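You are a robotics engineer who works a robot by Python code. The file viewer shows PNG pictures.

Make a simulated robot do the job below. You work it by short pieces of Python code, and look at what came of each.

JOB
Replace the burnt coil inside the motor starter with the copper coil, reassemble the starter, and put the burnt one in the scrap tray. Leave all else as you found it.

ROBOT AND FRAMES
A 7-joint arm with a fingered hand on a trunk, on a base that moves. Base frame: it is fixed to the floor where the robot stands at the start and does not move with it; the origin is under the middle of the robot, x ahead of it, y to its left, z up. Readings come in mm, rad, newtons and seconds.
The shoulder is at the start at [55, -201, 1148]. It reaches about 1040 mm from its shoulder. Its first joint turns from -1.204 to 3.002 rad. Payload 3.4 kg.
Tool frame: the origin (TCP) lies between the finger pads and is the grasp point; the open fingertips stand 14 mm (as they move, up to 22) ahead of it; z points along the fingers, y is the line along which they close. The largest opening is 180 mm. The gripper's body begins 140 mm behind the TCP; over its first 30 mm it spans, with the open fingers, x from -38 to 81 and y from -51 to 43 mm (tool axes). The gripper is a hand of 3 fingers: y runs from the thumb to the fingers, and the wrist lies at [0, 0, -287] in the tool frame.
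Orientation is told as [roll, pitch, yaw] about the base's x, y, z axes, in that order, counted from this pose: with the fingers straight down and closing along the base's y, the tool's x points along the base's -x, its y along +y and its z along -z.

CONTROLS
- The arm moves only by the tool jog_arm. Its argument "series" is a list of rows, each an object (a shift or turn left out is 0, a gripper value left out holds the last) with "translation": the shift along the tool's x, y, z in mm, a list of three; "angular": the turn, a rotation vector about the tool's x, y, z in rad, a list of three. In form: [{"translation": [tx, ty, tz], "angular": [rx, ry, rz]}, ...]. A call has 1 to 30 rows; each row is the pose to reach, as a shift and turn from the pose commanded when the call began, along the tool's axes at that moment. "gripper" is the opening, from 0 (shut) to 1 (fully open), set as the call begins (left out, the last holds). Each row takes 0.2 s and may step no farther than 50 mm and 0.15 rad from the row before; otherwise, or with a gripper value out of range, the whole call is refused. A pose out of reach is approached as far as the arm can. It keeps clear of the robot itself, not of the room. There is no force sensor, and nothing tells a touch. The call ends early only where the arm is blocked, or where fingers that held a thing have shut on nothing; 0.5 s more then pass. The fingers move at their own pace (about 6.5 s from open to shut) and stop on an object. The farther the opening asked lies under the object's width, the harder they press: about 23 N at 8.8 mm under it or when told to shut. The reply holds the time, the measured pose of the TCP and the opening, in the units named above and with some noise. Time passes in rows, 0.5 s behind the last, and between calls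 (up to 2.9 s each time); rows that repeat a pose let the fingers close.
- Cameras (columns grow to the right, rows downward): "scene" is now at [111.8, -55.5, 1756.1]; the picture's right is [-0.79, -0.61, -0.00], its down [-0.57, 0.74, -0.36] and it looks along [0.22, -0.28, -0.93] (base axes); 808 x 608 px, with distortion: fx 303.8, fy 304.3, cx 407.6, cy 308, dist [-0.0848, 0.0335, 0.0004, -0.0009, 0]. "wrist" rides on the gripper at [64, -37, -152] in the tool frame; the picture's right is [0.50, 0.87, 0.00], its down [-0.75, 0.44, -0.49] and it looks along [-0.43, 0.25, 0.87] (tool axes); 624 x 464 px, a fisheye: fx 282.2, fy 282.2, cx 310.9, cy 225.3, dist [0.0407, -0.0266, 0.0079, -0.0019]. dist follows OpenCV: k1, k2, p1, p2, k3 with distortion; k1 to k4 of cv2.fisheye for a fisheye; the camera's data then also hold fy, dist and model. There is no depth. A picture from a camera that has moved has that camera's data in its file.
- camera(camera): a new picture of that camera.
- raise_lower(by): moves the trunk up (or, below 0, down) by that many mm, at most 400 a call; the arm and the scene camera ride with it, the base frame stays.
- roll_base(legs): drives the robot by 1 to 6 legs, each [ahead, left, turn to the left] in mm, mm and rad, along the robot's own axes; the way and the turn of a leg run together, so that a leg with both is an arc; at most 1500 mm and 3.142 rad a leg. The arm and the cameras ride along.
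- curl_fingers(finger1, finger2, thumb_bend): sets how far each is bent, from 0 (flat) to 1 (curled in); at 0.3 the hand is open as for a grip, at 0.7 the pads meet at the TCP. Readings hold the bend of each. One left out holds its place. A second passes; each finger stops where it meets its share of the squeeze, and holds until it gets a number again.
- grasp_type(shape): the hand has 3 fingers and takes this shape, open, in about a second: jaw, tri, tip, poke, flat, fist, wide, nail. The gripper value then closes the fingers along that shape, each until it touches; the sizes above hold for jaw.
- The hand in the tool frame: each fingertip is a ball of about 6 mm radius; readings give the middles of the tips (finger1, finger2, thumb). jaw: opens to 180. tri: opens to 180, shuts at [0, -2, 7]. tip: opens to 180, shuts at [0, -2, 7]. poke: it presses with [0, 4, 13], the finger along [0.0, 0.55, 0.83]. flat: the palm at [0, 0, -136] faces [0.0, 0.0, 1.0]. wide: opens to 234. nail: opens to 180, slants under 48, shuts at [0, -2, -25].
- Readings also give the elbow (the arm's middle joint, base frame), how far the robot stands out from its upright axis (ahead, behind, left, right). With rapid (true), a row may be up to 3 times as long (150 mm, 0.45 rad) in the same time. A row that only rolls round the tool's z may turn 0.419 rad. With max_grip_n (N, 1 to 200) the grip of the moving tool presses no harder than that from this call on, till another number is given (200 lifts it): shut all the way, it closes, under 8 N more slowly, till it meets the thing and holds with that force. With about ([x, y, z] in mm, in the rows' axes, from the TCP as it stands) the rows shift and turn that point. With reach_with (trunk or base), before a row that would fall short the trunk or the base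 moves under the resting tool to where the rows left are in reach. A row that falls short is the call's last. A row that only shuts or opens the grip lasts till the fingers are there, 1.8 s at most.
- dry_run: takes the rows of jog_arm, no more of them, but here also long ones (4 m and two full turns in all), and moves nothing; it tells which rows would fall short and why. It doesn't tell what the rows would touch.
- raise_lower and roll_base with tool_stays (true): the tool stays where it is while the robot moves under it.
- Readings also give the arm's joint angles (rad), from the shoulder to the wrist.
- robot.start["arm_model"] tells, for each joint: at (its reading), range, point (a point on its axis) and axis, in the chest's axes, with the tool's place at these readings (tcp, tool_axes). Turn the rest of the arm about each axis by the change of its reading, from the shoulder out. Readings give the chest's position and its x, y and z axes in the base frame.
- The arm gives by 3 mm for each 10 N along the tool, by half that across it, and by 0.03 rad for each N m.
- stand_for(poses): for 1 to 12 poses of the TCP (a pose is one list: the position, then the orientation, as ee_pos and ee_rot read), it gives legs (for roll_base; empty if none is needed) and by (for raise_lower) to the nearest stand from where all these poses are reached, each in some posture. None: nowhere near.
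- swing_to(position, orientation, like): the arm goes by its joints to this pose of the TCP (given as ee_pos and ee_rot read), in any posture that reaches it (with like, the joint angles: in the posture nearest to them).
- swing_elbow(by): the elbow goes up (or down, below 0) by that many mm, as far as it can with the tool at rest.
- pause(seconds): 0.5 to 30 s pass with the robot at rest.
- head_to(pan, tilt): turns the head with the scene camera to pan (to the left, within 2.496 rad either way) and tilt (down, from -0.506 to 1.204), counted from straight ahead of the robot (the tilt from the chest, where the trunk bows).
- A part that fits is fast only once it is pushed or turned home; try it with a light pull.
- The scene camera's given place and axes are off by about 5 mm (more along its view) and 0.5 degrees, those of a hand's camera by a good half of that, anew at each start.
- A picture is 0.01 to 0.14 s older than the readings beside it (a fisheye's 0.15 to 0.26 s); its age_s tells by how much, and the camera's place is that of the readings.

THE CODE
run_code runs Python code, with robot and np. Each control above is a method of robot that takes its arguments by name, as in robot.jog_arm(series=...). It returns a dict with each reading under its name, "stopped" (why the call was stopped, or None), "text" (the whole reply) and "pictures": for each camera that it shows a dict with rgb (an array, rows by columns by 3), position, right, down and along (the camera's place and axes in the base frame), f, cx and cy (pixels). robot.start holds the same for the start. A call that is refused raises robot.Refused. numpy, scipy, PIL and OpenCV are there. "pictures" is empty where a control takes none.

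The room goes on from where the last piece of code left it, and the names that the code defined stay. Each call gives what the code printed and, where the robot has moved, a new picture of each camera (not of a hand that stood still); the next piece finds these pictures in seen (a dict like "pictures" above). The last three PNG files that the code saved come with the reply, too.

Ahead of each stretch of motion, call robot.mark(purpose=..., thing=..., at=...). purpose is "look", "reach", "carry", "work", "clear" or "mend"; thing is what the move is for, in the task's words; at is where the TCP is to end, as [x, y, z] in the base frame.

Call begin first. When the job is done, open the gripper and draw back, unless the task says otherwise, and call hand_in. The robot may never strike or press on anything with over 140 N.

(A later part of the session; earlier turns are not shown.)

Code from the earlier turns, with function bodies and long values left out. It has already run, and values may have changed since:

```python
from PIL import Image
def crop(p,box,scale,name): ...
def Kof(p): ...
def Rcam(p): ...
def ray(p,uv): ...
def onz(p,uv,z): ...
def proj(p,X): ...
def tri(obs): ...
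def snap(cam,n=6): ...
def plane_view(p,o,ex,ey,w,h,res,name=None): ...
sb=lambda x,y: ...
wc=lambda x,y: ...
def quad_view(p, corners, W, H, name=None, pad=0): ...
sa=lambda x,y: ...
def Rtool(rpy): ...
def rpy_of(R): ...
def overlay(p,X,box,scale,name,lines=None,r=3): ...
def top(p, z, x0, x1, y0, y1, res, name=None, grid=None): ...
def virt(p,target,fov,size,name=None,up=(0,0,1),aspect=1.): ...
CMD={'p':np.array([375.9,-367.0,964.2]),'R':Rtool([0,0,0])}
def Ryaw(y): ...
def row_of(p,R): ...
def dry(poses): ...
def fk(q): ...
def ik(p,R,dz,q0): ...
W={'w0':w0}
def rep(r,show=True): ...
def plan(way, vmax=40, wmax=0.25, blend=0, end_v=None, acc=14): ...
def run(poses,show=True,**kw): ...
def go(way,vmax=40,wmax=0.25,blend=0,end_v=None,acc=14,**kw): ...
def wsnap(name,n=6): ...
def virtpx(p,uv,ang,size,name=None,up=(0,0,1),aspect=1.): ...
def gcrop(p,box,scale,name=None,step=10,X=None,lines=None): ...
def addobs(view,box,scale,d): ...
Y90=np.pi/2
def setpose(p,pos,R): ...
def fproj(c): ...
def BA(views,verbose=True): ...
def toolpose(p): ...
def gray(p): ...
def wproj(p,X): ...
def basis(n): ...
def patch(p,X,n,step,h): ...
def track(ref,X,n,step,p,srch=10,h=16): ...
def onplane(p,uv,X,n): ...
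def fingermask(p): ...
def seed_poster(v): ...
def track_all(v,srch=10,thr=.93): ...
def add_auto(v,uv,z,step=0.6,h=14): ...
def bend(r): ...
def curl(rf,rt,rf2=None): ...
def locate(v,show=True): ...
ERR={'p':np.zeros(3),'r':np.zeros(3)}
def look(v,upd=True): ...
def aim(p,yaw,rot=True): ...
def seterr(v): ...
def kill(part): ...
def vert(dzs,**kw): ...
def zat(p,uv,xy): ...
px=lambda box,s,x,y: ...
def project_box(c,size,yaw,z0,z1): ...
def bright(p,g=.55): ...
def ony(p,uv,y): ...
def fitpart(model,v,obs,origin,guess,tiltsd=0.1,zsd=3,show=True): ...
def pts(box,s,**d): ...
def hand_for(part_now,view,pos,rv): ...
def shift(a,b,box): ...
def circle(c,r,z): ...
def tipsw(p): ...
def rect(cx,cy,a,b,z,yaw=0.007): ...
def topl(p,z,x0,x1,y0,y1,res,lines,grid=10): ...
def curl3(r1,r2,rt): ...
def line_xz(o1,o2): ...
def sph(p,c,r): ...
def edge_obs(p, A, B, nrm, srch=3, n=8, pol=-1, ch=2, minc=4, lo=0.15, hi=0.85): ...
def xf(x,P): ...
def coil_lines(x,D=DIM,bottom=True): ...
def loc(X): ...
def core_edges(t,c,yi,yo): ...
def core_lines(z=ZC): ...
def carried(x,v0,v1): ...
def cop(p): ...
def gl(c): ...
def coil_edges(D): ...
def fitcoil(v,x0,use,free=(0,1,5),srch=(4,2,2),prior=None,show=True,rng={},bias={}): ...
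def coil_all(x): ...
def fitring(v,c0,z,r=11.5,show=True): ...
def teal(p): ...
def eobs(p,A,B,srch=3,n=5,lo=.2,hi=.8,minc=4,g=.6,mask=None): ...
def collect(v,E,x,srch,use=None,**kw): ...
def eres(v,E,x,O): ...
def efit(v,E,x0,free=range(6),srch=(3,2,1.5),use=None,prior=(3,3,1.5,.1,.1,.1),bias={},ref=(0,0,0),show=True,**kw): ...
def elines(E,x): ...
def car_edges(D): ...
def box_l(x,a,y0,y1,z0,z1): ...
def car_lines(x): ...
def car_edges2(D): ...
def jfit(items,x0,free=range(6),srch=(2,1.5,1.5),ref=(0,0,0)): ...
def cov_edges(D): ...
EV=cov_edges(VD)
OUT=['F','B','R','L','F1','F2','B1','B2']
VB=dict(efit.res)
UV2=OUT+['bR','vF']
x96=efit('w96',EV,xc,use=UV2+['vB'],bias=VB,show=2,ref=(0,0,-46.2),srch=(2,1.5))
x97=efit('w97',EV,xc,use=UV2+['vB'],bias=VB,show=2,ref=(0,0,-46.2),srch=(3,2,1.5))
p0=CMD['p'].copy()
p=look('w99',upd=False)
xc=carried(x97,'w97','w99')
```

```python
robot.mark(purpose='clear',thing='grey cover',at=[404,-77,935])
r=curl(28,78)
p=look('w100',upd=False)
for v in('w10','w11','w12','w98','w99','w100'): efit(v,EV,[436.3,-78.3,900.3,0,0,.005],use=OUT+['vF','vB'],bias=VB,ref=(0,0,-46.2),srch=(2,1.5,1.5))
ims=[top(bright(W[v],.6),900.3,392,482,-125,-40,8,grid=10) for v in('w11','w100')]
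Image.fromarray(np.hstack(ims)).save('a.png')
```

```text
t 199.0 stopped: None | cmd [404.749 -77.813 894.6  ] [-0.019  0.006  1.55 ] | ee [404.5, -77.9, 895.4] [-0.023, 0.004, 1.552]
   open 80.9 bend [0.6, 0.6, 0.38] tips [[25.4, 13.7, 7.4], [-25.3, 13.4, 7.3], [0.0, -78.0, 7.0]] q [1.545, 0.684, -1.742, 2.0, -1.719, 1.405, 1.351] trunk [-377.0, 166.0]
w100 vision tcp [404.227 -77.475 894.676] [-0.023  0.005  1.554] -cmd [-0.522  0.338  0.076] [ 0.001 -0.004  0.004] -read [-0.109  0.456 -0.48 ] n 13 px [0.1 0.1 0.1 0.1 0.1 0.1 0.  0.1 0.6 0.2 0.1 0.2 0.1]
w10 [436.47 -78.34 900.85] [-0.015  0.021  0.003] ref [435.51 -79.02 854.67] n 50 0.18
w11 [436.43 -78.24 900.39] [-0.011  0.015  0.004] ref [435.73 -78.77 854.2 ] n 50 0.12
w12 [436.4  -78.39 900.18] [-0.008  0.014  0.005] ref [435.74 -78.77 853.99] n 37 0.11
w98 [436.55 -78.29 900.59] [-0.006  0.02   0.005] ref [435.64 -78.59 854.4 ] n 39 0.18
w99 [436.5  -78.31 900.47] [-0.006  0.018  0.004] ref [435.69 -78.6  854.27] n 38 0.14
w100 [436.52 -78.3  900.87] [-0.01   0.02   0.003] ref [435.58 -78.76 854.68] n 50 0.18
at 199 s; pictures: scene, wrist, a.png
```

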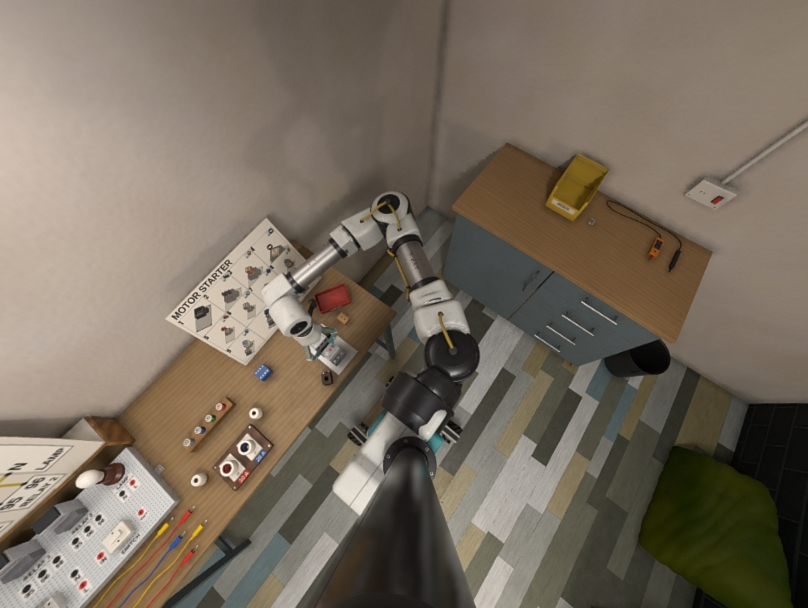

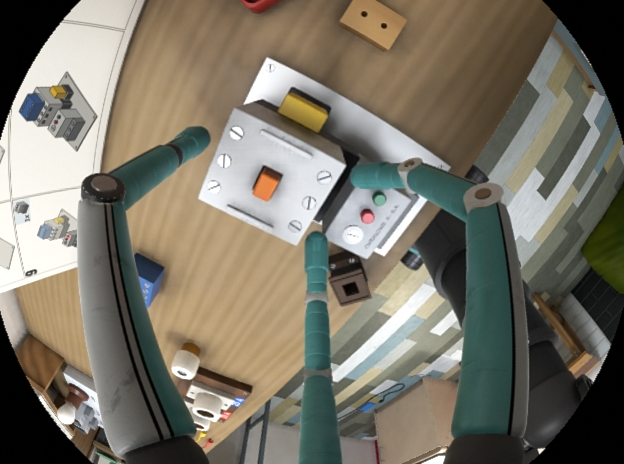

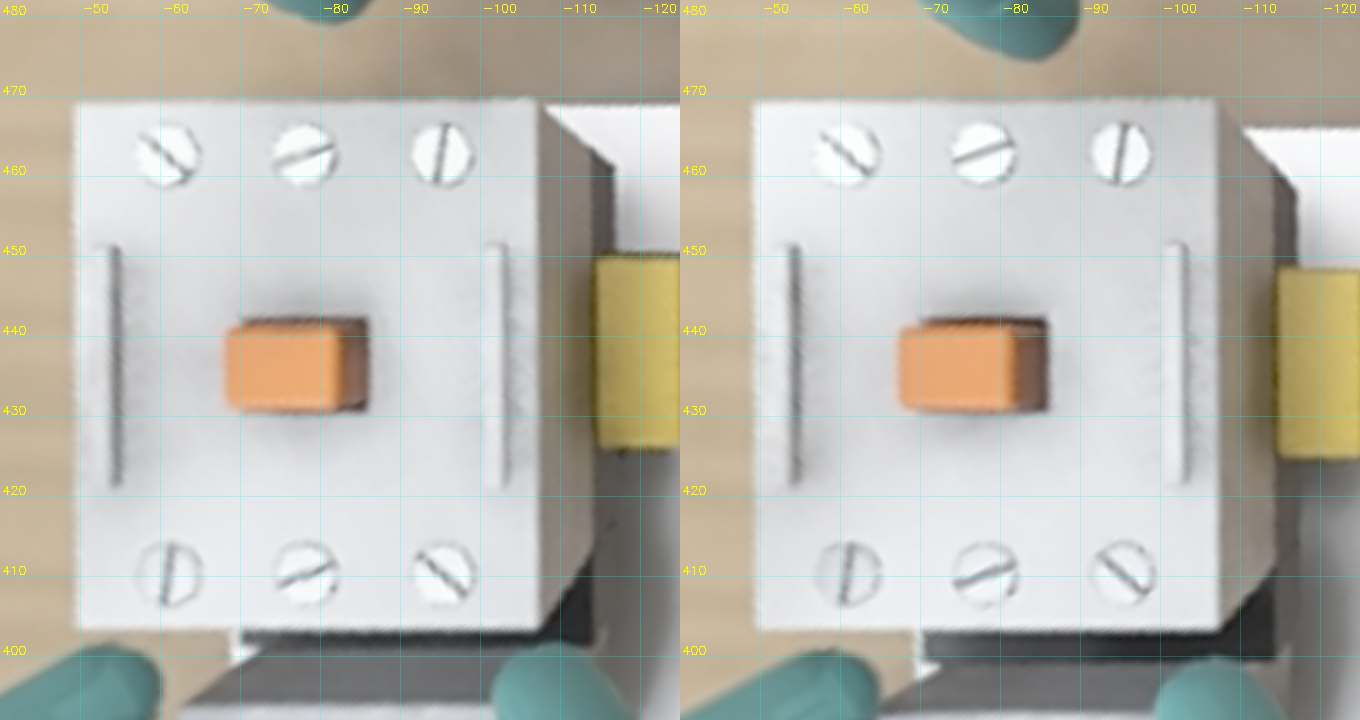

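```python
BD=dict(a=18.75,b=21.75,H=30)
def blu_edges(D):
    a,b,H=D['a'],D['b'],D['H']
    return {'F':((-a,-b,0),(-a,b,0)),'B':((a,-b,0),(a,b,0)),'R':((-a,-b,0),(a,-b,0)),'L':((-a,b,0),(a,b,0)),
      'F1':((-a,-b,0),(-a,-b+8,0)),'F2':((-a,b-8,0),(-a,b,0)),'B1':((a,-b,0),(a,-b+10,0)),'B2':((a,b-12,0),(a,b,0)),
      'bR':((-a,-b,-H),(a,-b,-H)),'vF':((-a,-b,0),(-a,-b,-H)),'vB':((a,-b,0),(a,-b,-H))}
EB=blu_edges(BD)
for v in('w3','w4','w5','w6'):
    print(toolpose(W[v])[0]); efit(v,EB,[436.3,-78.5,930.5,0,0,.005],free=(0,1,2,5),show=2)
xb=efit('w9',EB,[516,119,849.7,0,0,0],free=(0,1,5),show=2,srch=(5,3,2,1.5))
for v in('w79','w80','w90','w94'): efit(v,EB,xb,free=(0,1,5),use=['F','B','R','L'])
GB=np.array([xb[0]-16.7,xb[1],843.3])
robot.mark(purpose='reach',thing='blue block',at=[float(v) for v in GB])
ERR['p']=np.array([-0.3,0.5,0.5]); ERR['r']=np.array([-0.002,-0.002,0.002])
p0=CMD['p'].copy()
ps=plan([(p0+[0,0,40],CMD['R']),aim([470,60,925],Y90+xb[5]),aim(GB+[0,0,32],Y90+xb[5])],vmax=36,blend=14,acc=11,end_v=8)
print(np.round([q for q,_ in ps]))
r=run(ps)
r=curl(None,48)
p=look('w101')
xb=efit('w101',EB,xb,free=(0,1,5),show=2,srch=(5,3,2,1.5))
gcrop(bright(p,.8),(200,90,400,260),6,'a.png',lines=elines(EB,xb),X=tipsw(p)); print(tipsw(p))
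```

```text
[414.203 -81.707 978.867]
w3 [436.67 -78.86 933.16] [ 0.     0.    -0.002] ref [436.67 -78.86 933.16] n 53 {'F': 0.07, 'B': -0.18, 'R': 0.04, 'L': -0.7, 'F1': 0.28, 'F2': 0.07, 'B1': -0.27, 'B2': 0.01, 'bR': 0.15, 'vF': 0.18, 'vB': -0.12}
[416.058 -76.017 924.218]
w4 [436.59 -78.55 931.6 ] [ 0.     0.    -0.003] ref [436.59 -78.55 931.6 ] n 54 {'F': 0.28, 'B': -0.17, 'R': 0.15, 'L': -0.49, 'F1': -0.02, 'F2': 0.28, 'B1': 0.63, 'B2': -0.17, 'bR': -0.98, 'vF': 0.18, 'vB': 0.28}
[419.191 -78.473 924.162]
w5 [436.63 -78.65 931.51] [ 0.     0.    -0.004] ref [436.63 -78.65 931.51] n 47 {'B': -0.12, 'R': 0.43, 'L': -0.42, 'F1': 0.09, 'F2': 0.26, 'B1': -1.0, 'B2': -0.12, 'bR': -0.21, 'vF': 0.04, 'vB': -0.21}
[418.575 -78.072 949.583]
w6 [438.02 -78.51 928.54] [ 0.     0.    -0.005] ref [438.02 -78.51 928.54] n 30 {'F': -0.21, 'B': -0.03, 'R': -0.09, 'L': 0.06, 'F2': 0.16, 'B1': 0.4, 'B2': -0.18, 'bR': 0.11, 'vF': 0.09}
w9 [517.13 119.44 849.7 ] [ 0.    0.   -0.01] ref [517.13 119.44 849.7 ] n 54 {'F': 0.1, 'B': 0.39, 'R': 0.08, 'L': -0.21, 'F1': -0.01, 'F2': 0.1, 'B1': 0.39, 'B2': -0.8, 'bR': -0.22, 'vF': 0.19, 'vB': 0.31}
w79 [518.61 119.36 849.7 ] [ 0.     0.    -0.015] ref [518.61 119.36 849.7 ] n 20 0.1
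w80 [518.5  119.43 849.7 ] [ 0.     0.    -0.016] ref [518.5  119.43 849.7 ] n 19 0.09
w90 [518.79 118.98 849.7 ] [ 0.     0.    -0.007] ref [518.79 118.98 849.7 ] n 20 0.16
w94 [517.88 119.11 849.7 ] [ 0.     0.    -0.004] ref [517.88 119.11 849.7 ] n 19 0.17
[[405. -78. 901.]
 [405. -78. 917.]
 [409. -70. 933.]
 [423. -40. 932.]
 [437. -11. 930.]
 [451.  19. 927.]
 [465.  49. 925.]
 [478.  75. 912.]
 [488.  94. 896.]
 [495. 107. 884.]
 [499. 116. 877.]
 [501. 119. 875.]]
t 201.9 stopped: None | cmd [500.733 118.936 874.8  ] [ 0.002 -0.002  1.559] | ee [500.2, 119.5, 875.9] [-0.001, 0.002, 1.56]
   open 80.9 bend [0.6, 0.6, 0.38] tips [[25.4, 13.7, 7.4], [-25.3, 13.4, 7.3], [0.0, -78.0, 7.0]] q [1.485, 0.129, -1.7, 1.339, -1.648, 1.41, 1.234] trunk [-377.0, 166.0]
t 202.8 stopped: None | cmd [500.733 118.936 874.8  ] [ 0.002 -0.002  1.559] | ee [500.1, 119.7, 876.0] [-0.001, 0.002, 1.56]
   open 53.6 bend [0.6, 0.6, 0.51] tips [[25.4, 13.7, 7.4], [-25.3, 13.4, 7.3], [-0.7, -49.0, 7.6]] q [1.485, 0.129, -1.7, 1.339, -1.648, 1.41, 1.234] trunk [-377.0, 166.0]
w101 vision tcp [500.516 121.466 875.303] [0.    0.001 1.564] -cmd [-0.217  2.53   0.503] [-0.003 -0.002  0.005] -read [ 0.783  1.874 -0.405] n 4 px [0.7 0.4 0.1 0.3]
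w101 [518.14 120.63 849.7 ] [ 0.     0.    -0.012] ref [518.14 120.63 849.7 ] n 54 {'F': 0.11, 'B': 0.2, 'R': -0.01, 'L': -0.01, 'F1': 0.11, 'F2': 0.0, 'B1': 0.01, 'B2': -0.6, 'bR': -0.26, 'vF': 0.09, 'vB': 0.19}
[[485.767  94.681 868.767]
 [486.449 148.348 868.835]
 [551.234 121.801 868.549]]
at 203 s; pictures: scene, wrist, a.png
```

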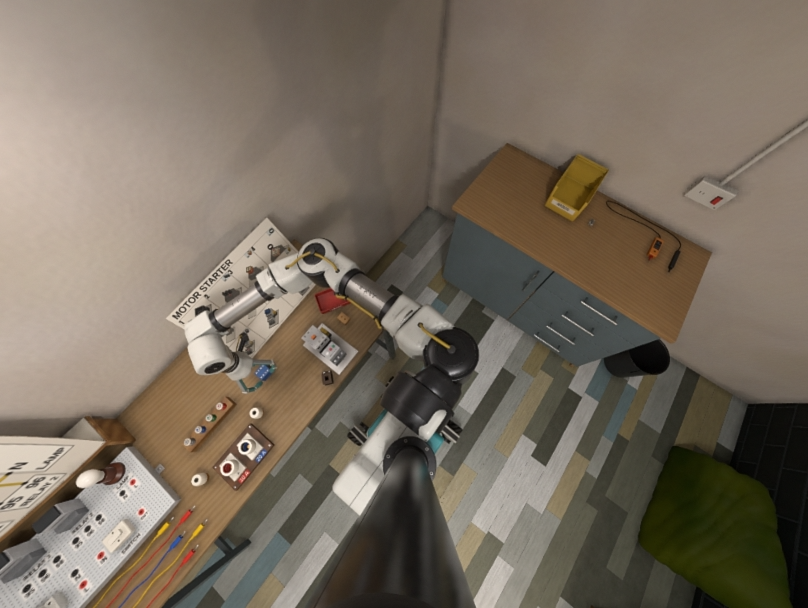

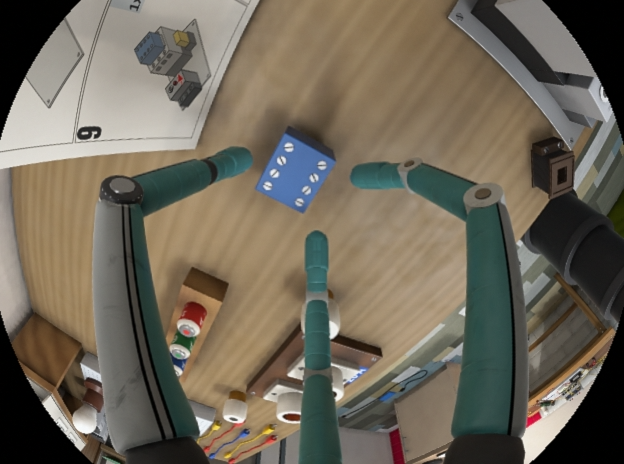

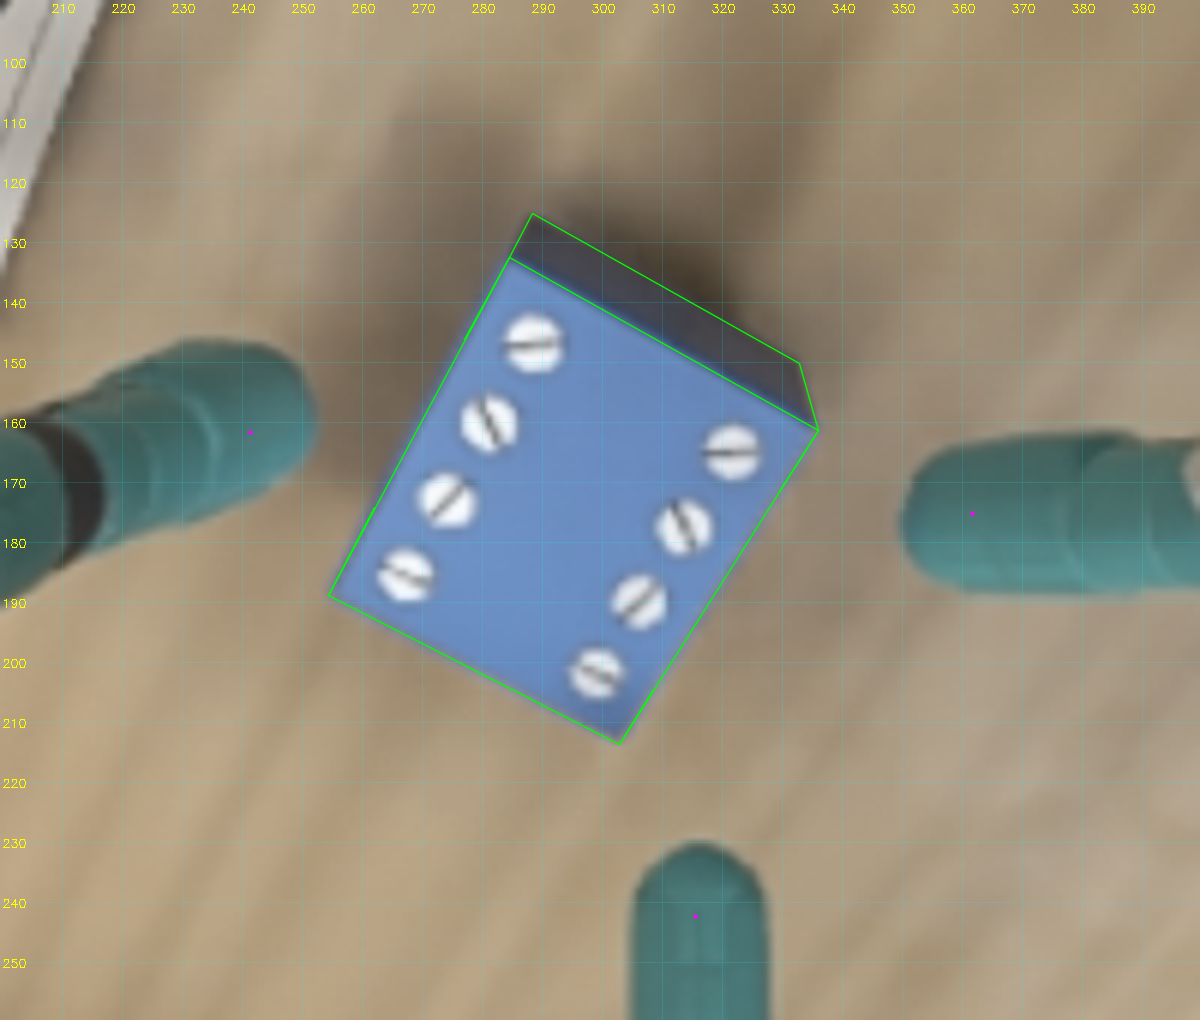

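```python
p0=CMD['p'].copy()
ps=plan([(p0+[1.2,-0.6,-31],CMD['R'])],vmax=14,acc=10,end_v=5)
r=run(ps)
p=look('w102',upd=False)
x102=efit('w102',EB,xb,free=(0,1,2,5),show=2,srch=(5,3,2,1.5),prior=(3,3,4,.1,.1,.1)); BB=dict(efit.res)
t,Rt=toolpose(p); it=Rt.T@(x102[:3]-t); print('in tool',it)
if abs(it[0])<2.5 and abs(it[1]+16.3)<2.5:
    r=curl(9.5,31)
    p=look('w103',upd=False)
    x103=efit('w103',EB,xb,free=(0,1,2,5),show=2,srch=(7,5,3,2,1.5))
    t,Rt=toolpose(p); print('in tool',Rt.T@(x103[:3]-t))
    gcrop(bright(p,.8),(200,90,400,260),6,'a.png',lines=elines(EB,x103),X=tipsw(p))
```

```text
t 204.3 stopped: None | cmd [501.933 118.336 843.8  ] [ 0.002 -0.002  1.559] | ee [501.9, 119.7, 845.5] [-0.001, 0.002, 1.562]
   open 53.6 bend [0.6, 0.6, 0.51] tips [[25.4, 13.7, 7.4], [-25.3, 13.4, 7.3], [-0.7, -49.0, 7.6]] q [1.445, 0.12, -1.721, 1.309, -1.677, 1.374, 1.22] trunk [-377.0, 166.0]
w102 vision tcp [502.014 120.892 845.45 ] [-0.001  0.002  1.563] -cmd [0.081 2.557 1.65 ] [-0.004 -0.003  0.005] -read [0.574 1.126 0.196] n 2 px [0.1 0.5]
w102 [518.22 120.9  849.  ] [ 0.     0.    -0.012] ref [518.22 120.9  849.  ] n 50 {'F': 0.02, 'B': 0.16, 'R': 0.01, 'L': -0.03, 'F1': -0.09, 'F2': 0.13, 'B1': 0.26, 'B2': -0.72, 'bR': -0.18, 'vF': 0.09, 'vB': 0.95}
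in tool [ -0.12  -16.211  -3.526]
t 205.3 stopped: None | cmd [501.933 118.336 843.8  ] [ 0.002 -0.002  1.559] | ee [502.0, 119.5, 845.7] [-0.001, 0.002, 1.56]
   open 31.0 bend [0.67, 0.66, 0.57] tips [[10.2, 9.4, 8.8], [-11.5, 9.9, 9.4], [-0.1, -36.0, 7.4]] q [1.445, 0.12, -1.721, 1.309, -1.677, 1.374, 1.22] trunk [-377.0, 166.0]
w103 vision tcp [501.682 120.75  845.075] [-0.002  0.002  1.563] -cmd [-0.251  2.414  1.275] [-0.004 -0.004  0.005] -read [ 0.143  1.215 -0.374] n 2 px [0.3 0.7]
w103 [516.21 120.27 849.5 ] [ 0.     0.    -0.008] ref [516.21 120.27 849.5 ] n 39 {'F': 0.3, 'B': 0.01, 'R': 0.09, 'L': -0.01, 'B1': 0.11, 'B2': -0.1, 'bR': -0.46, 'vF': -0.0, 'vB': 0.09}
in tool [  0.376 -14.542  -4.405]
at 205 s; pictures: scene, wrist, a.png
```

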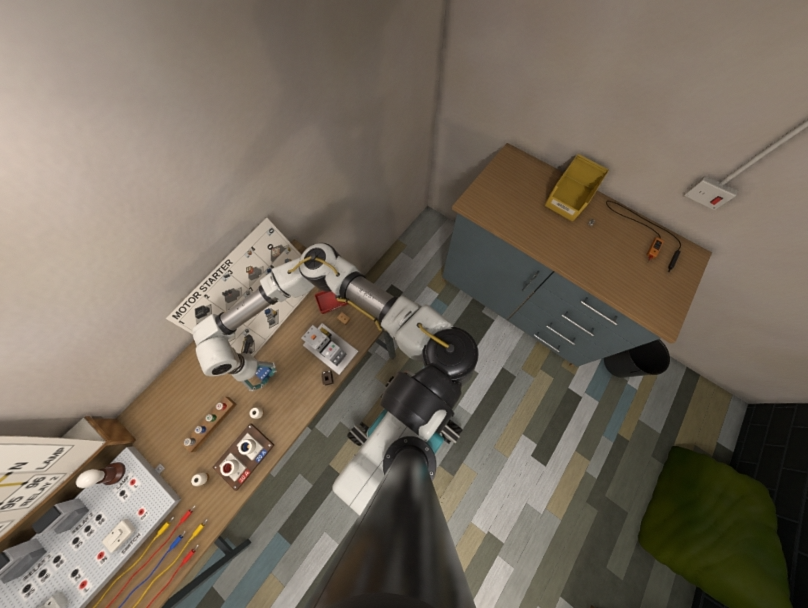

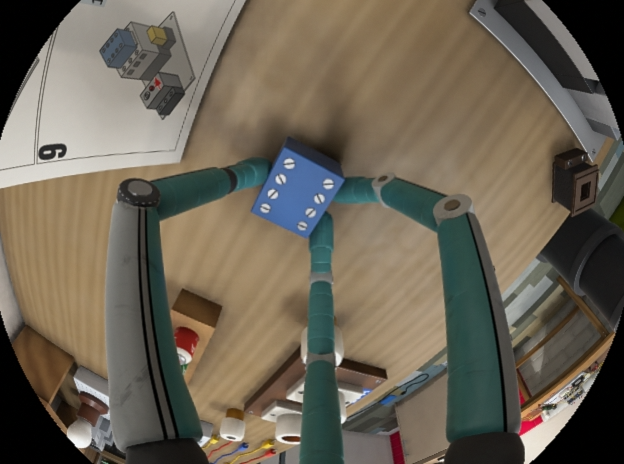

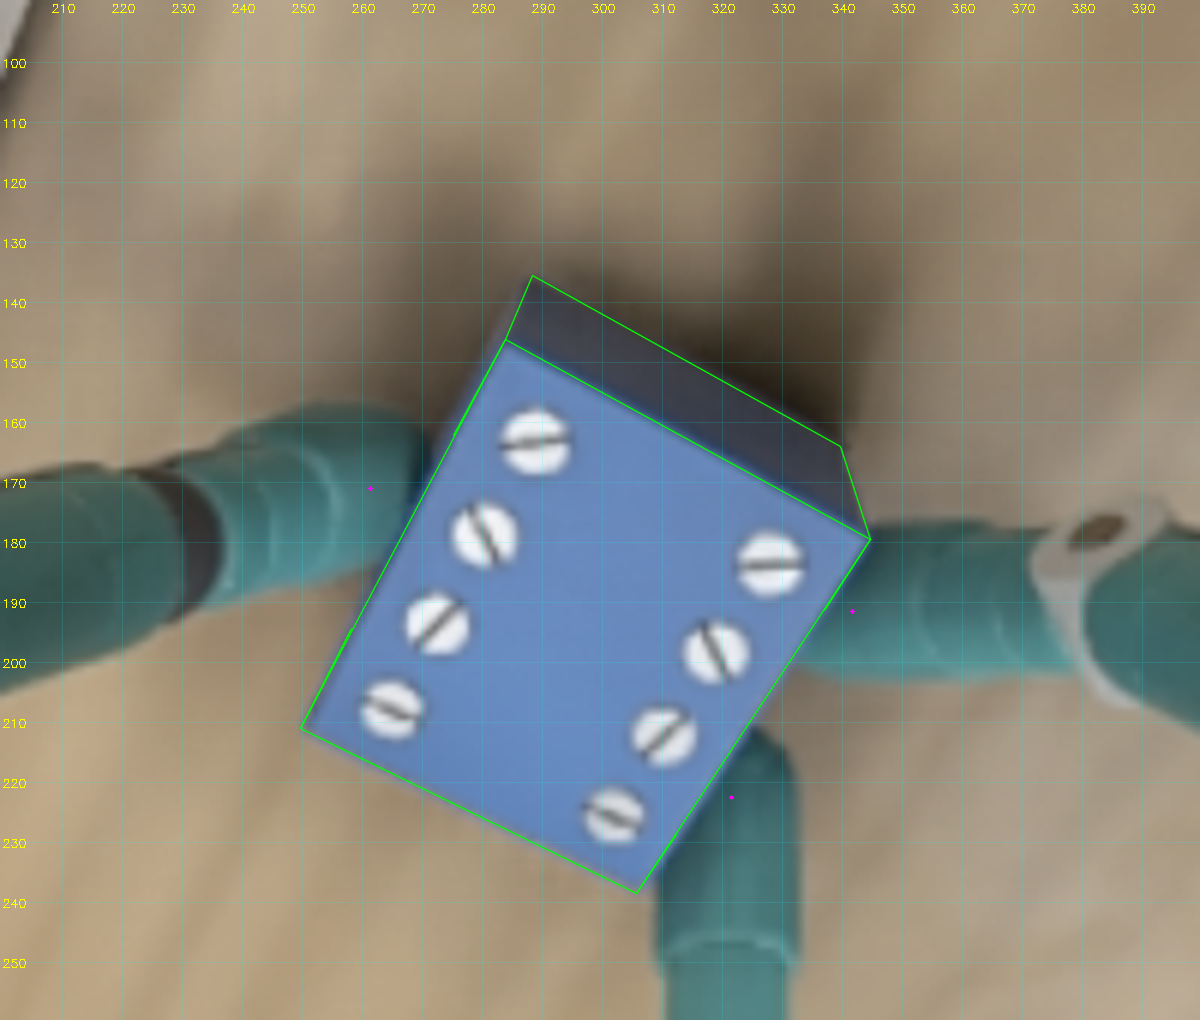

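```python
BB=dict(efit.res)
tp,Rh=hand_for(x103,'w103',[436.0,-78.5,945.5],[0,0,-0.002]); print(tp,rpy_of(Rh))
robot.mark(purpose='carry',thing='blue block',at=[float(tp[0]),float(tp[1]),926.])
ERR['p']=np.array([-0.6,0.6,0.5]); ERR['r']=np.array([0.001,-0.003,0.004])
p0=CMD['p'].copy()
ps=plan([(p0+[0,0,55],CMD['R']),aim([450,-5,950],Rh),aim(tp+[0,3,5],Rh),aim(tp,Rh)],vmax=34,blend=30,acc=8,end_v=5)
print(np.round([q for q,_ in ps]))
r=run(ps+[ps[-1]]*2)
p=look('w104')
xc=carried(x103,'w103','w104'); print(xc,xf(xc,(0,0,-30)))
x104=efit('w104',EB,xc,bias=BB,show=2,ref=(0,0,-30),srch=(4,3,2,1.5))
gcrop(bright(p,.7),(200,90,400,260),6,'a.png',lines=elines(EB,x104));
```

```text
[421.466 -78.109 941.072] [-0.002  0.002  1.569]
[[502. 118. 848.]
 [502. 118. 860.]
 [502. 118. 880.]
 [498. 108. 900.]
 [487.  83. 913.]
 [476.  55. 925.]
 [464.  27. 936.]
 [453.  -0. 945.]
 [443. -24. 948.]
 [435. -44. 947.]
 [428. -60. 946.]
 [424. -71. 946.]
 [422. -77. 943.]
 [422. -79. 941.]]
t 208.6 stopped: None | cmd [422.066 -78.709 940.572] [0.001 0.003 1.565] | ee [420.4, -78.5, 940.6] [-0.001, 0.002, 1.56]
   open 31.0 bend [0.67, 0.66, 0.57] tips [[10.2, 9.4, 8.8], [-11.5, 9.9, 9.4], [-0.1, -36.0, 7.4]] q [1.599, 0.689, -1.681, 1.953, -1.611, 1.475, 1.276] trunk [-377.0, 166.0]
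w104 vision tcp [420.558 -77.898 940.647] [-0.001  0.     1.563] -cmd [-1.508  0.811  0.075] [ 0.003 -0.002 -0.002] -read [0.278 0.381 0.516] n 17 px [0.  0.1 0.  0.  0.1 0.  0.  0.  0.1 0.  0.1 0.  0.2 0.1 0.1 0.1 0. ]
[435.093 -78.386 945.06    0.002   0.001  -0.008] [435.065 -78.34  915.06 ]
w104 [435.08 -77.62 944.82] [-0.023  0.019 -0.002] ref [434.52 -78.31 914.83] n 40 {'F': 0.36, 'B': -0.2, 'R': 0.02, 'L': -0.25, 'F2': 0.21, 'B1': -0.11, 'B2': -0.02, 'bR': 0.03, 'vF': -0.04, 'vB': -0.08}
at 209 s; pictures: scene, wrist, a.png
```

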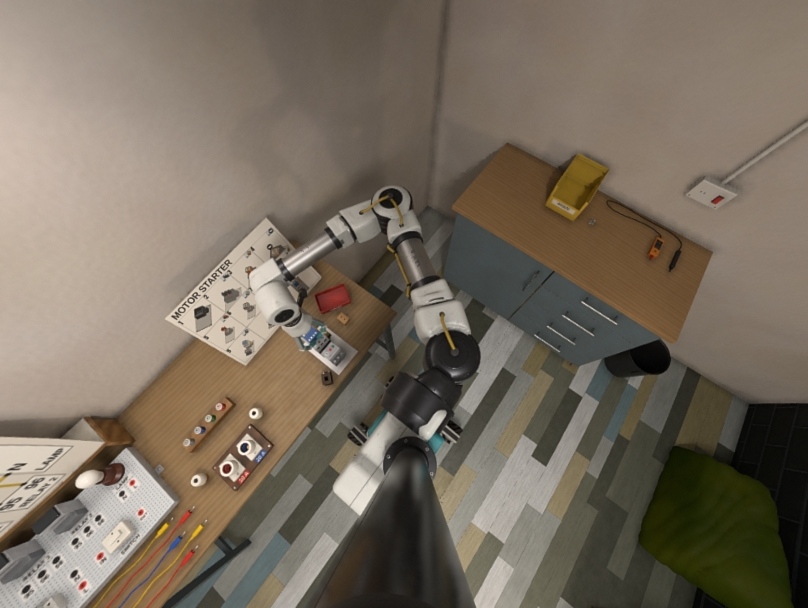

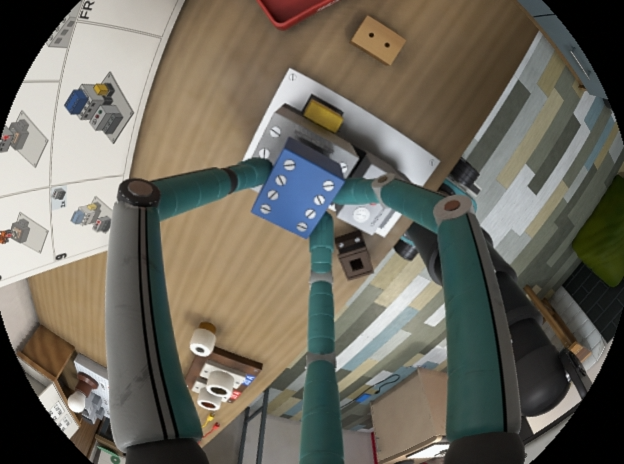

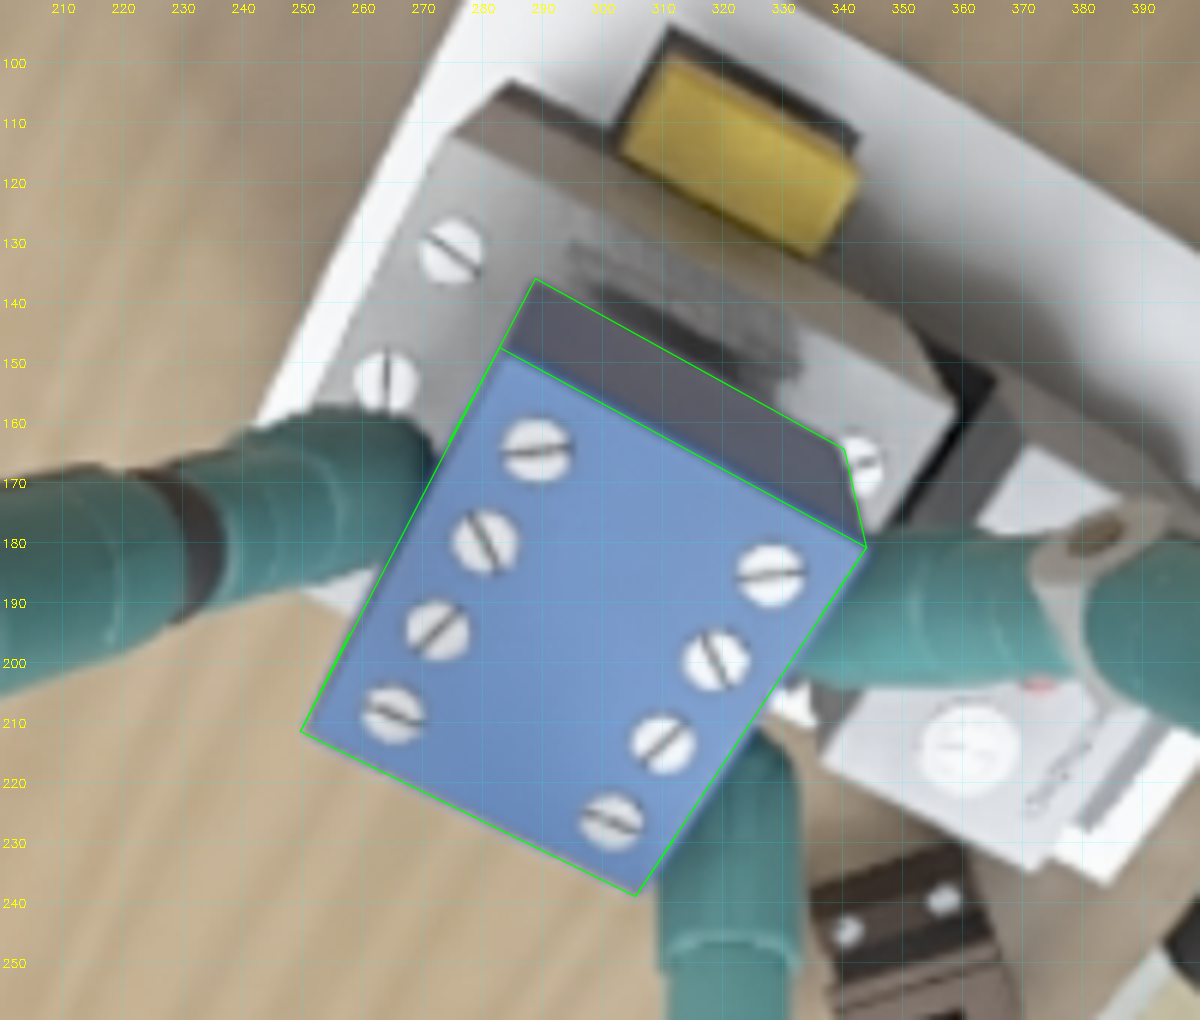

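```python
ERR['p']=np.array([-1.0,0.6,0.4]); ERR['r']=np.array([0.002,-0.002,0.0])
tp,Rh=hand_for(x104,'w104',[436.55,-78.25,940.3],[-0.003,0.003,-0.001]); print(tp,rpy_of(Rh))
ps=plan([aim(tp,Rh)],vmax=4,wmax=.03,acc=4,end_v=2)
r=run(ps+[ps[-1]]*2)
p=look('w105')
xc=carried(x104,'w104','w105'); print(xc,xf(xc,(0,0,-30)))
x105=efit('w105',EB,xc,bias=BB,show=2,ref=(0,0,-30),srch=(2,1.5))
for v in('w4','w5'): efit(v,EB,[436.6,-78.5,931,0,0,0],bias=BB,ref=(0,0,-30),srch=(2,1.5))
gcrop(bright(p,.7),(200,90,400,260),6,'a.png',lines=elines(EB,x105));
```

```text
[422.093 -78.45  935.897] [-0.016 -0.02   1.563]
t 209.7 stopped: None | cmd [423.093 -79.05  935.497] [-0.014 -0.018  1.563] | ee [423.9, -79.5, 935.5] [-0.019, -0.018, 1.561]
   open 31.0 bend [0.67, 0.66, 0.57] tips [[10.2, 9.4, 8.8], [-11.5, 9.9, 9.4], [-0.1, -36.0, 7.4]] q [1.59, 0.705, -1.681, 1.969, -1.635, 1.449, 1.278] trunk [-377.0, 166.0]
w105 vision tcp [422.08  -78.284 935.977] [-0.018 -0.015  1.564] -cmd [-1.012  0.766  0.48 ] [-0.002 -0.004  0.001] -read [-0.515  1.32   0.214] n 19 px [0.  0.  0.  0.1 0.2 0.1 0.  0.  0.  0.1 0.1 0.2 0.2 0.2 0.  0.1 0.2 0.  0.1]
[436.53  -78.055 940.403  -0.007   0.001  -0.   ] [436.49  -78.28  910.404]
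w105 [436.47 -78.11 940.51] [-0.01  -0.004 -0.003] ref [436.6  -78.41 910.51] n 40 {'F': 0.72, 'B': -0.19, 'R': 0.03, 'L': -0.09, 'F2': 0.28, 'B1': -0.02, 'B2': -0.1, 'bR': 0.14, 'vF': -0.07, 'vB': 0.04}
w4 [436.5  -78.48 931.27] [-0.015 -0.016 -0.007] ref [436.97 -78.92 901.28] n 55 0.17
w5 [436.87 -78.42 931.18] [-0.002  0.035  0.012] ref [435.82 -78.48 901.2 ] n 46 0.15
at 210 s; pictures: scene, wrist, a.png
```

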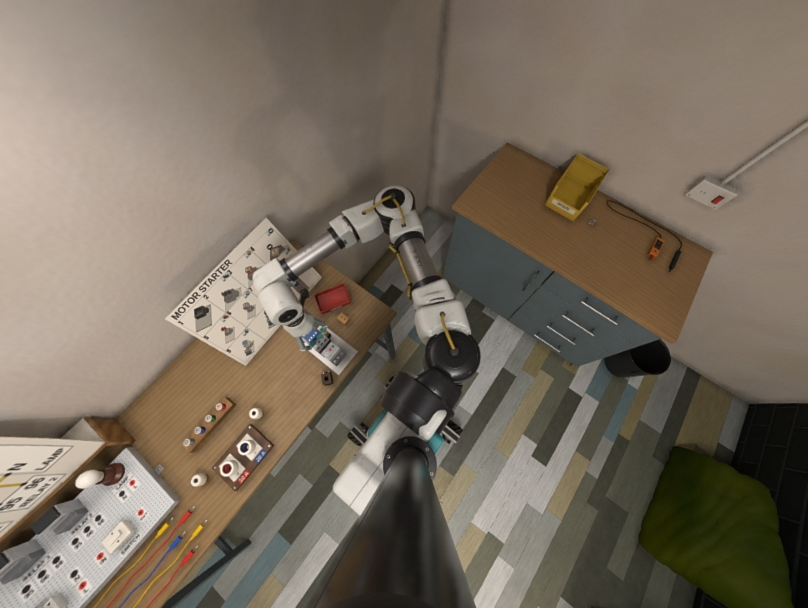

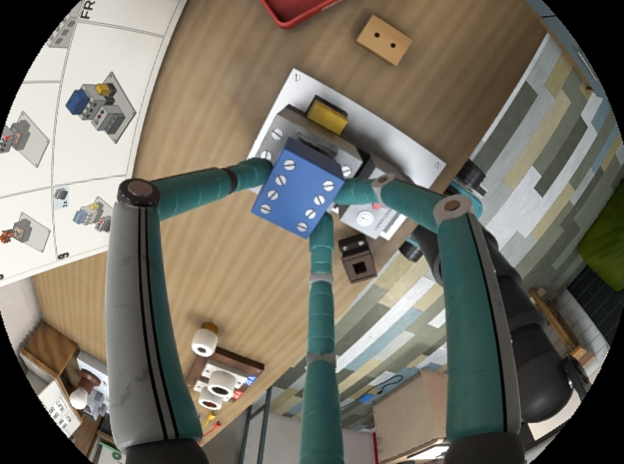

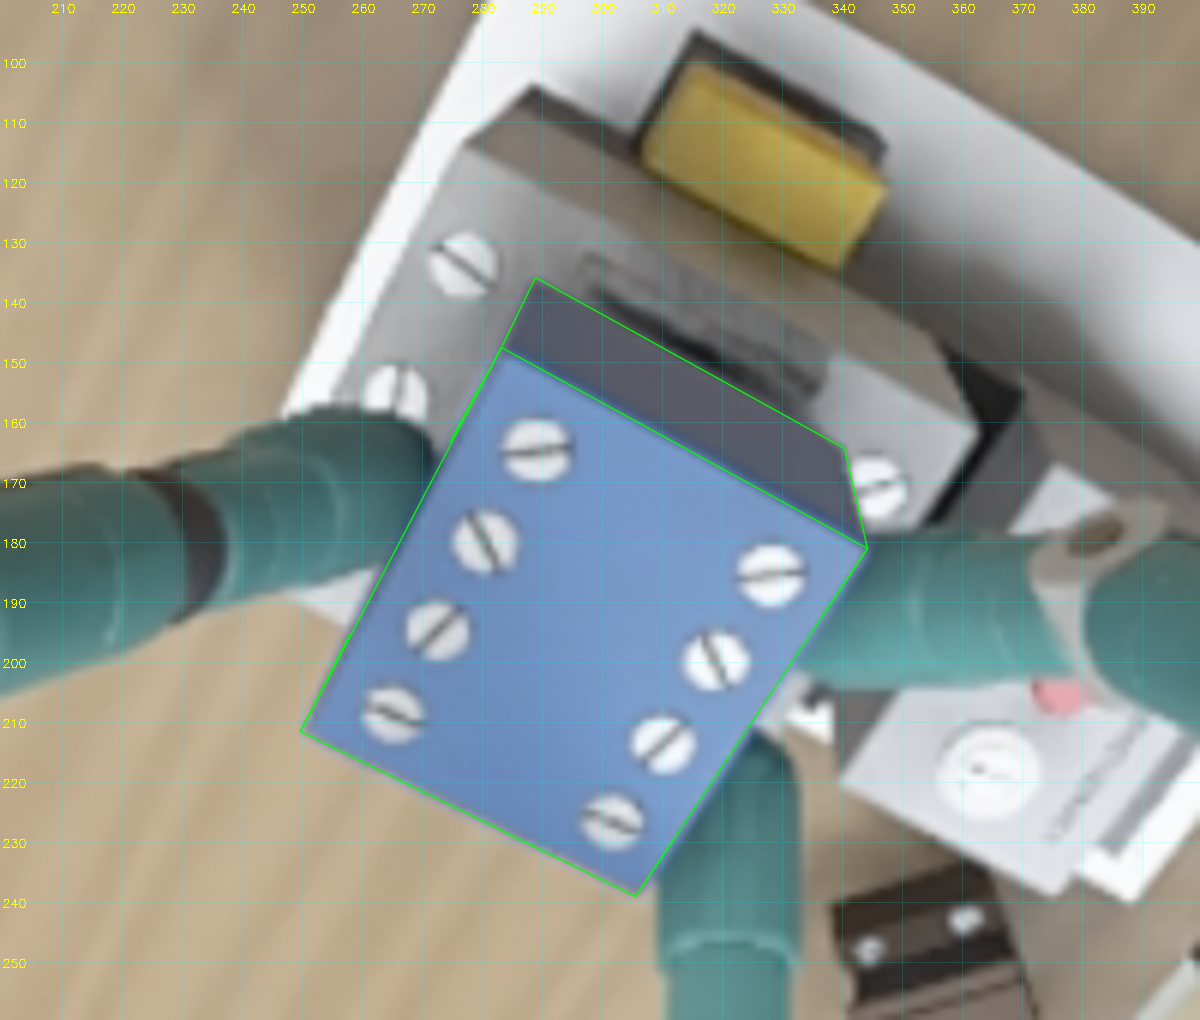

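```python
p0=CMD['p'].copy()
r=run([(p0+[-0.2,0.1,d],CMD['R']) for d in(-1,-2.5,-4.5,-6.5,-8.2,-9.5,-9.5,-9.5,-9.5)])
p=look('w106',upd=False)
xc=carried(x105,'w105','w106'); print(xc,xf(xc,(0,0,-30)))
x106=efit('w106',EB,xc,bias=BB,show=2,ref=(0,0,-30),srch=(4,3,2,1.5))
XB0=np.array([436.6,-78.55,931.4,0,0,-.003])
gcrop(bright(p,.7),(200,90,400,260),6,'a.png',lines=elines(EB,XB0));
```

```text
t 211.6 stopped: None | cmd [422.893 -78.95  925.997] [-0.014 -0.018  1.563] | ee [421.0, -78.8, 927.4] [-0.019, -0.018, 1.561]
   open 31.0 bend [0.67, 0.66, 0.57] tips [[10.2, 9.4, 8.8], [-11.5, 9.9, 9.4], [-0.1, -36.0, 7.4]] q [1.576, 0.707, -1.688, 1.969, -1.653, 1.438, 1.279] trunk [-377.0, 166.0]
w106 vision tcp [421.566 -78.496 927.025] [-0.021 -0.018  1.563] -cmd [-1.327  0.453  1.028] [-0.    -0.007 -0.   ] -read [ 0.269  0.34  -0.118] n 18 px [0.  0.  0.  0.1 0.  0.  0.  0.  0.1 0.1 0.1 0.1 0.  0.1 0.  0.1 0.1 0.1]
[435.947 -78.339 931.598  -0.008  -0.007  -0.004] [436.157 -78.578 901.599]
w106 [436.39 -78.51 932.15] [-0.017  0.03   0.021] ref [435.51 -79.03 902.17] n 37 {'B': -0.15, 'R': -0.07, 'L': 0.05, 'B1': -0.15, 'B2': 0.11, 'bR': -0.26, 'vF': 0.33, 'vB': -0.75}
at 212 s; pictures: scene, wrist, a.png
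```

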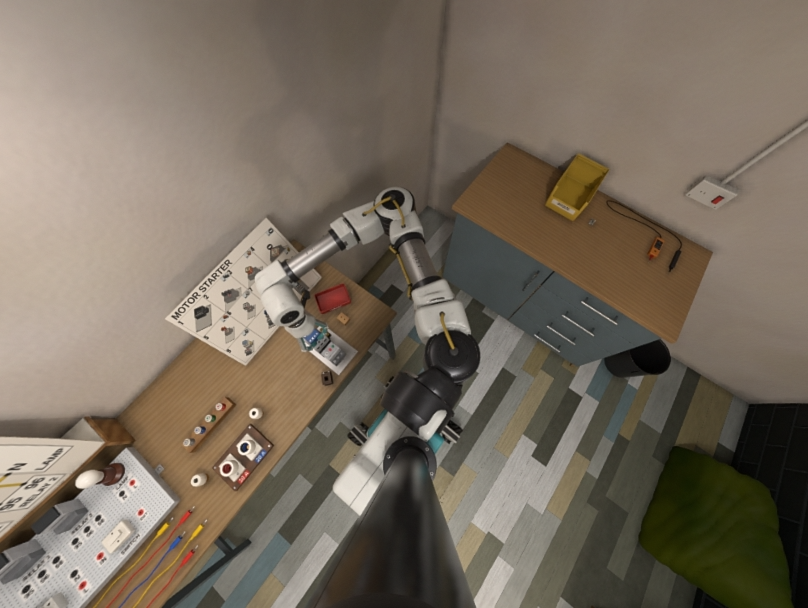

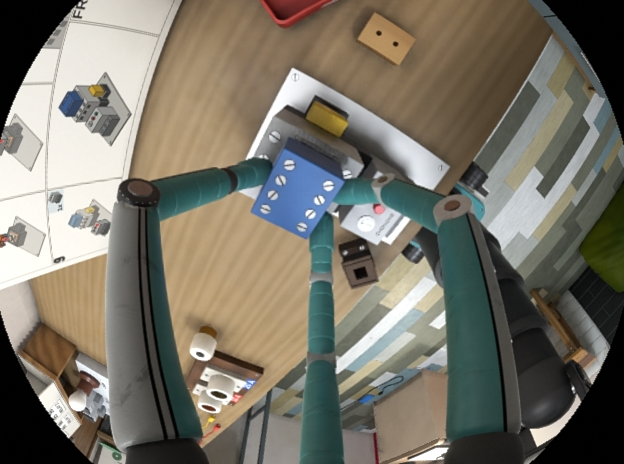

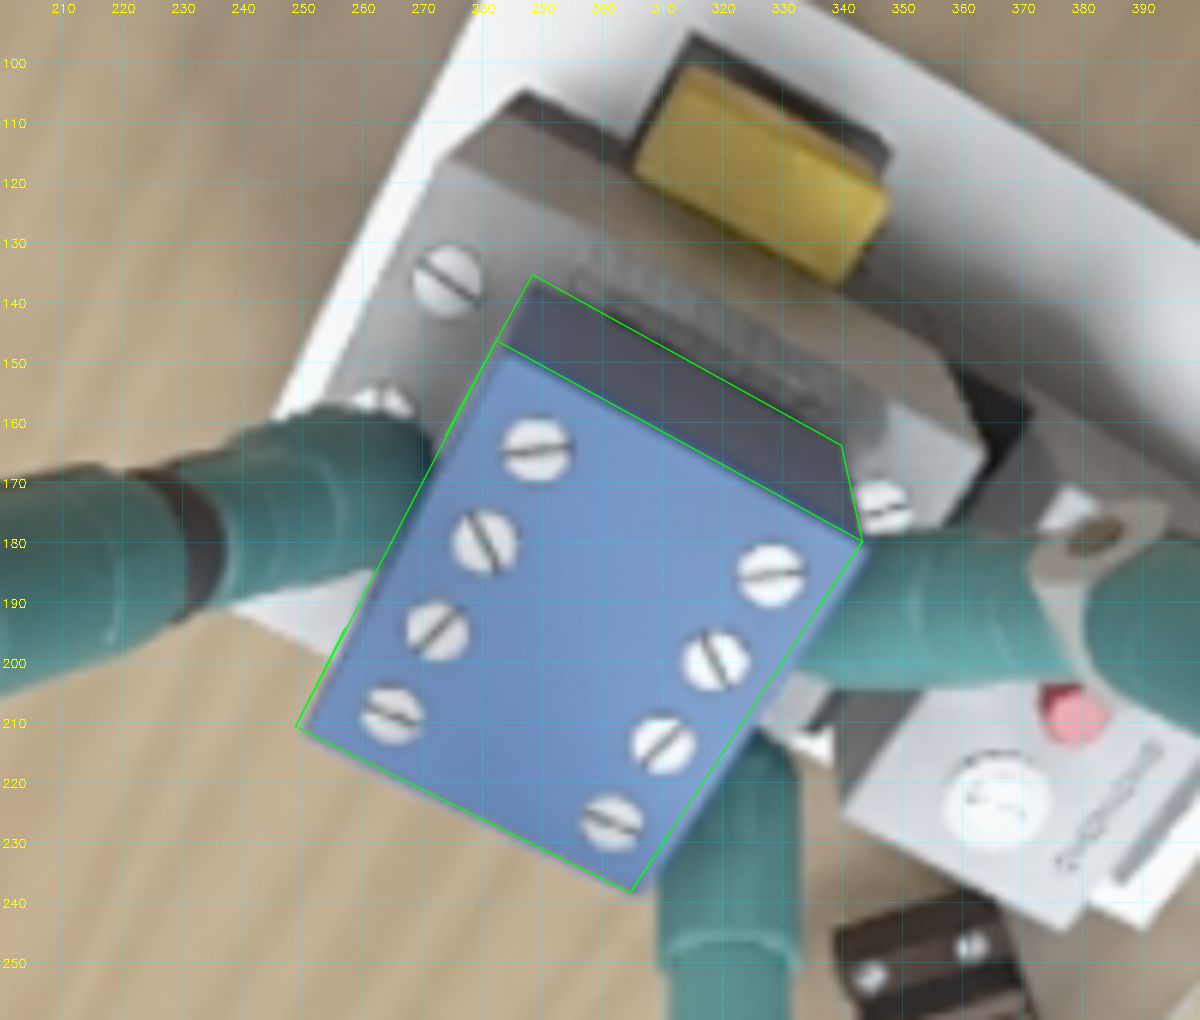

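```python
robot.mark(purpose='work',thing='blue block',at=[422,-78.5,925.5])
p0=CMD['p'].copy()
r=run([(p0+[0.5,-0.1,d],CMD['R']) for d in(-1.5,-3,-4.6,-4.6,-4.6,-4.6)])
p=look('w107',upd=False)
xc=carried(x105,'w105','w107'); print(xc,xf(xc,(0,0,-30)))
x107=efit('w107',EB,XB0,free=(0,1,2,5),bias=BB,show=2,ref=(0,0,-30),srch=(2,1.5))
a=gcrop(bright(p,.7),(230,100,380,250),5,lines=elines(EB,XB0)); b=gcrop(bright(W['w5'],.7),(230,100,380,250),5,lines=elines(EB,XB0))
Image.fromarray(np.hstack([a,b])).save('a.png')
```

```text
t 212.9 stopped: None | cmd [423.393 -79.05  921.397] [-0.014 -0.018  1.563] | ee [422.8, -79.3, 927.3] [-0.018, -0.018, 1.56]
   open 30.9 bend [0.67, 0.66, 0.57] tips [[10.2, 9.4, 8.8], [-11.5, 9.9, 9.4], [-0.1, -36.0, 7.4]] q [1.573, 0.703, -1.688, 1.962, -1.653, 1.438, 1.274] trunk [-377.0, 166.0]
w107 vision tcp [422.419 -78.464 925.849] [-0.019 -0.017  1.563] -cmd [-0.973  0.586  4.452] [-0.001 -0.004 -0.   ] -read [ 0.041  0.529 -1.195] n 17 px [0.  0.  0.1 0.  0.  0.  0.1 0.1 0.1 0.  0.  0.  0.2 0.  0.1 0.1 0.1]
[436.81  -78.306 930.389  -0.009  -0.005  -0.004] [436.953 -78.578 900.391]
w107 [436.72 -78.49 931.32] [ 0.    0.   -0.01] ref [436.72 -78.49 901.32] n 40 {'F': 0.15, 'B': -0.22, 'R': 0.16, 'L': -0.12, 'F2': 0.4, 'B1': -0.96, 'B2': -0.02, 'bR': -0.22, 'vF': -0.05, 'vB': -0.05}
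at 213 s; pictures: scene, wrist, a.png
```

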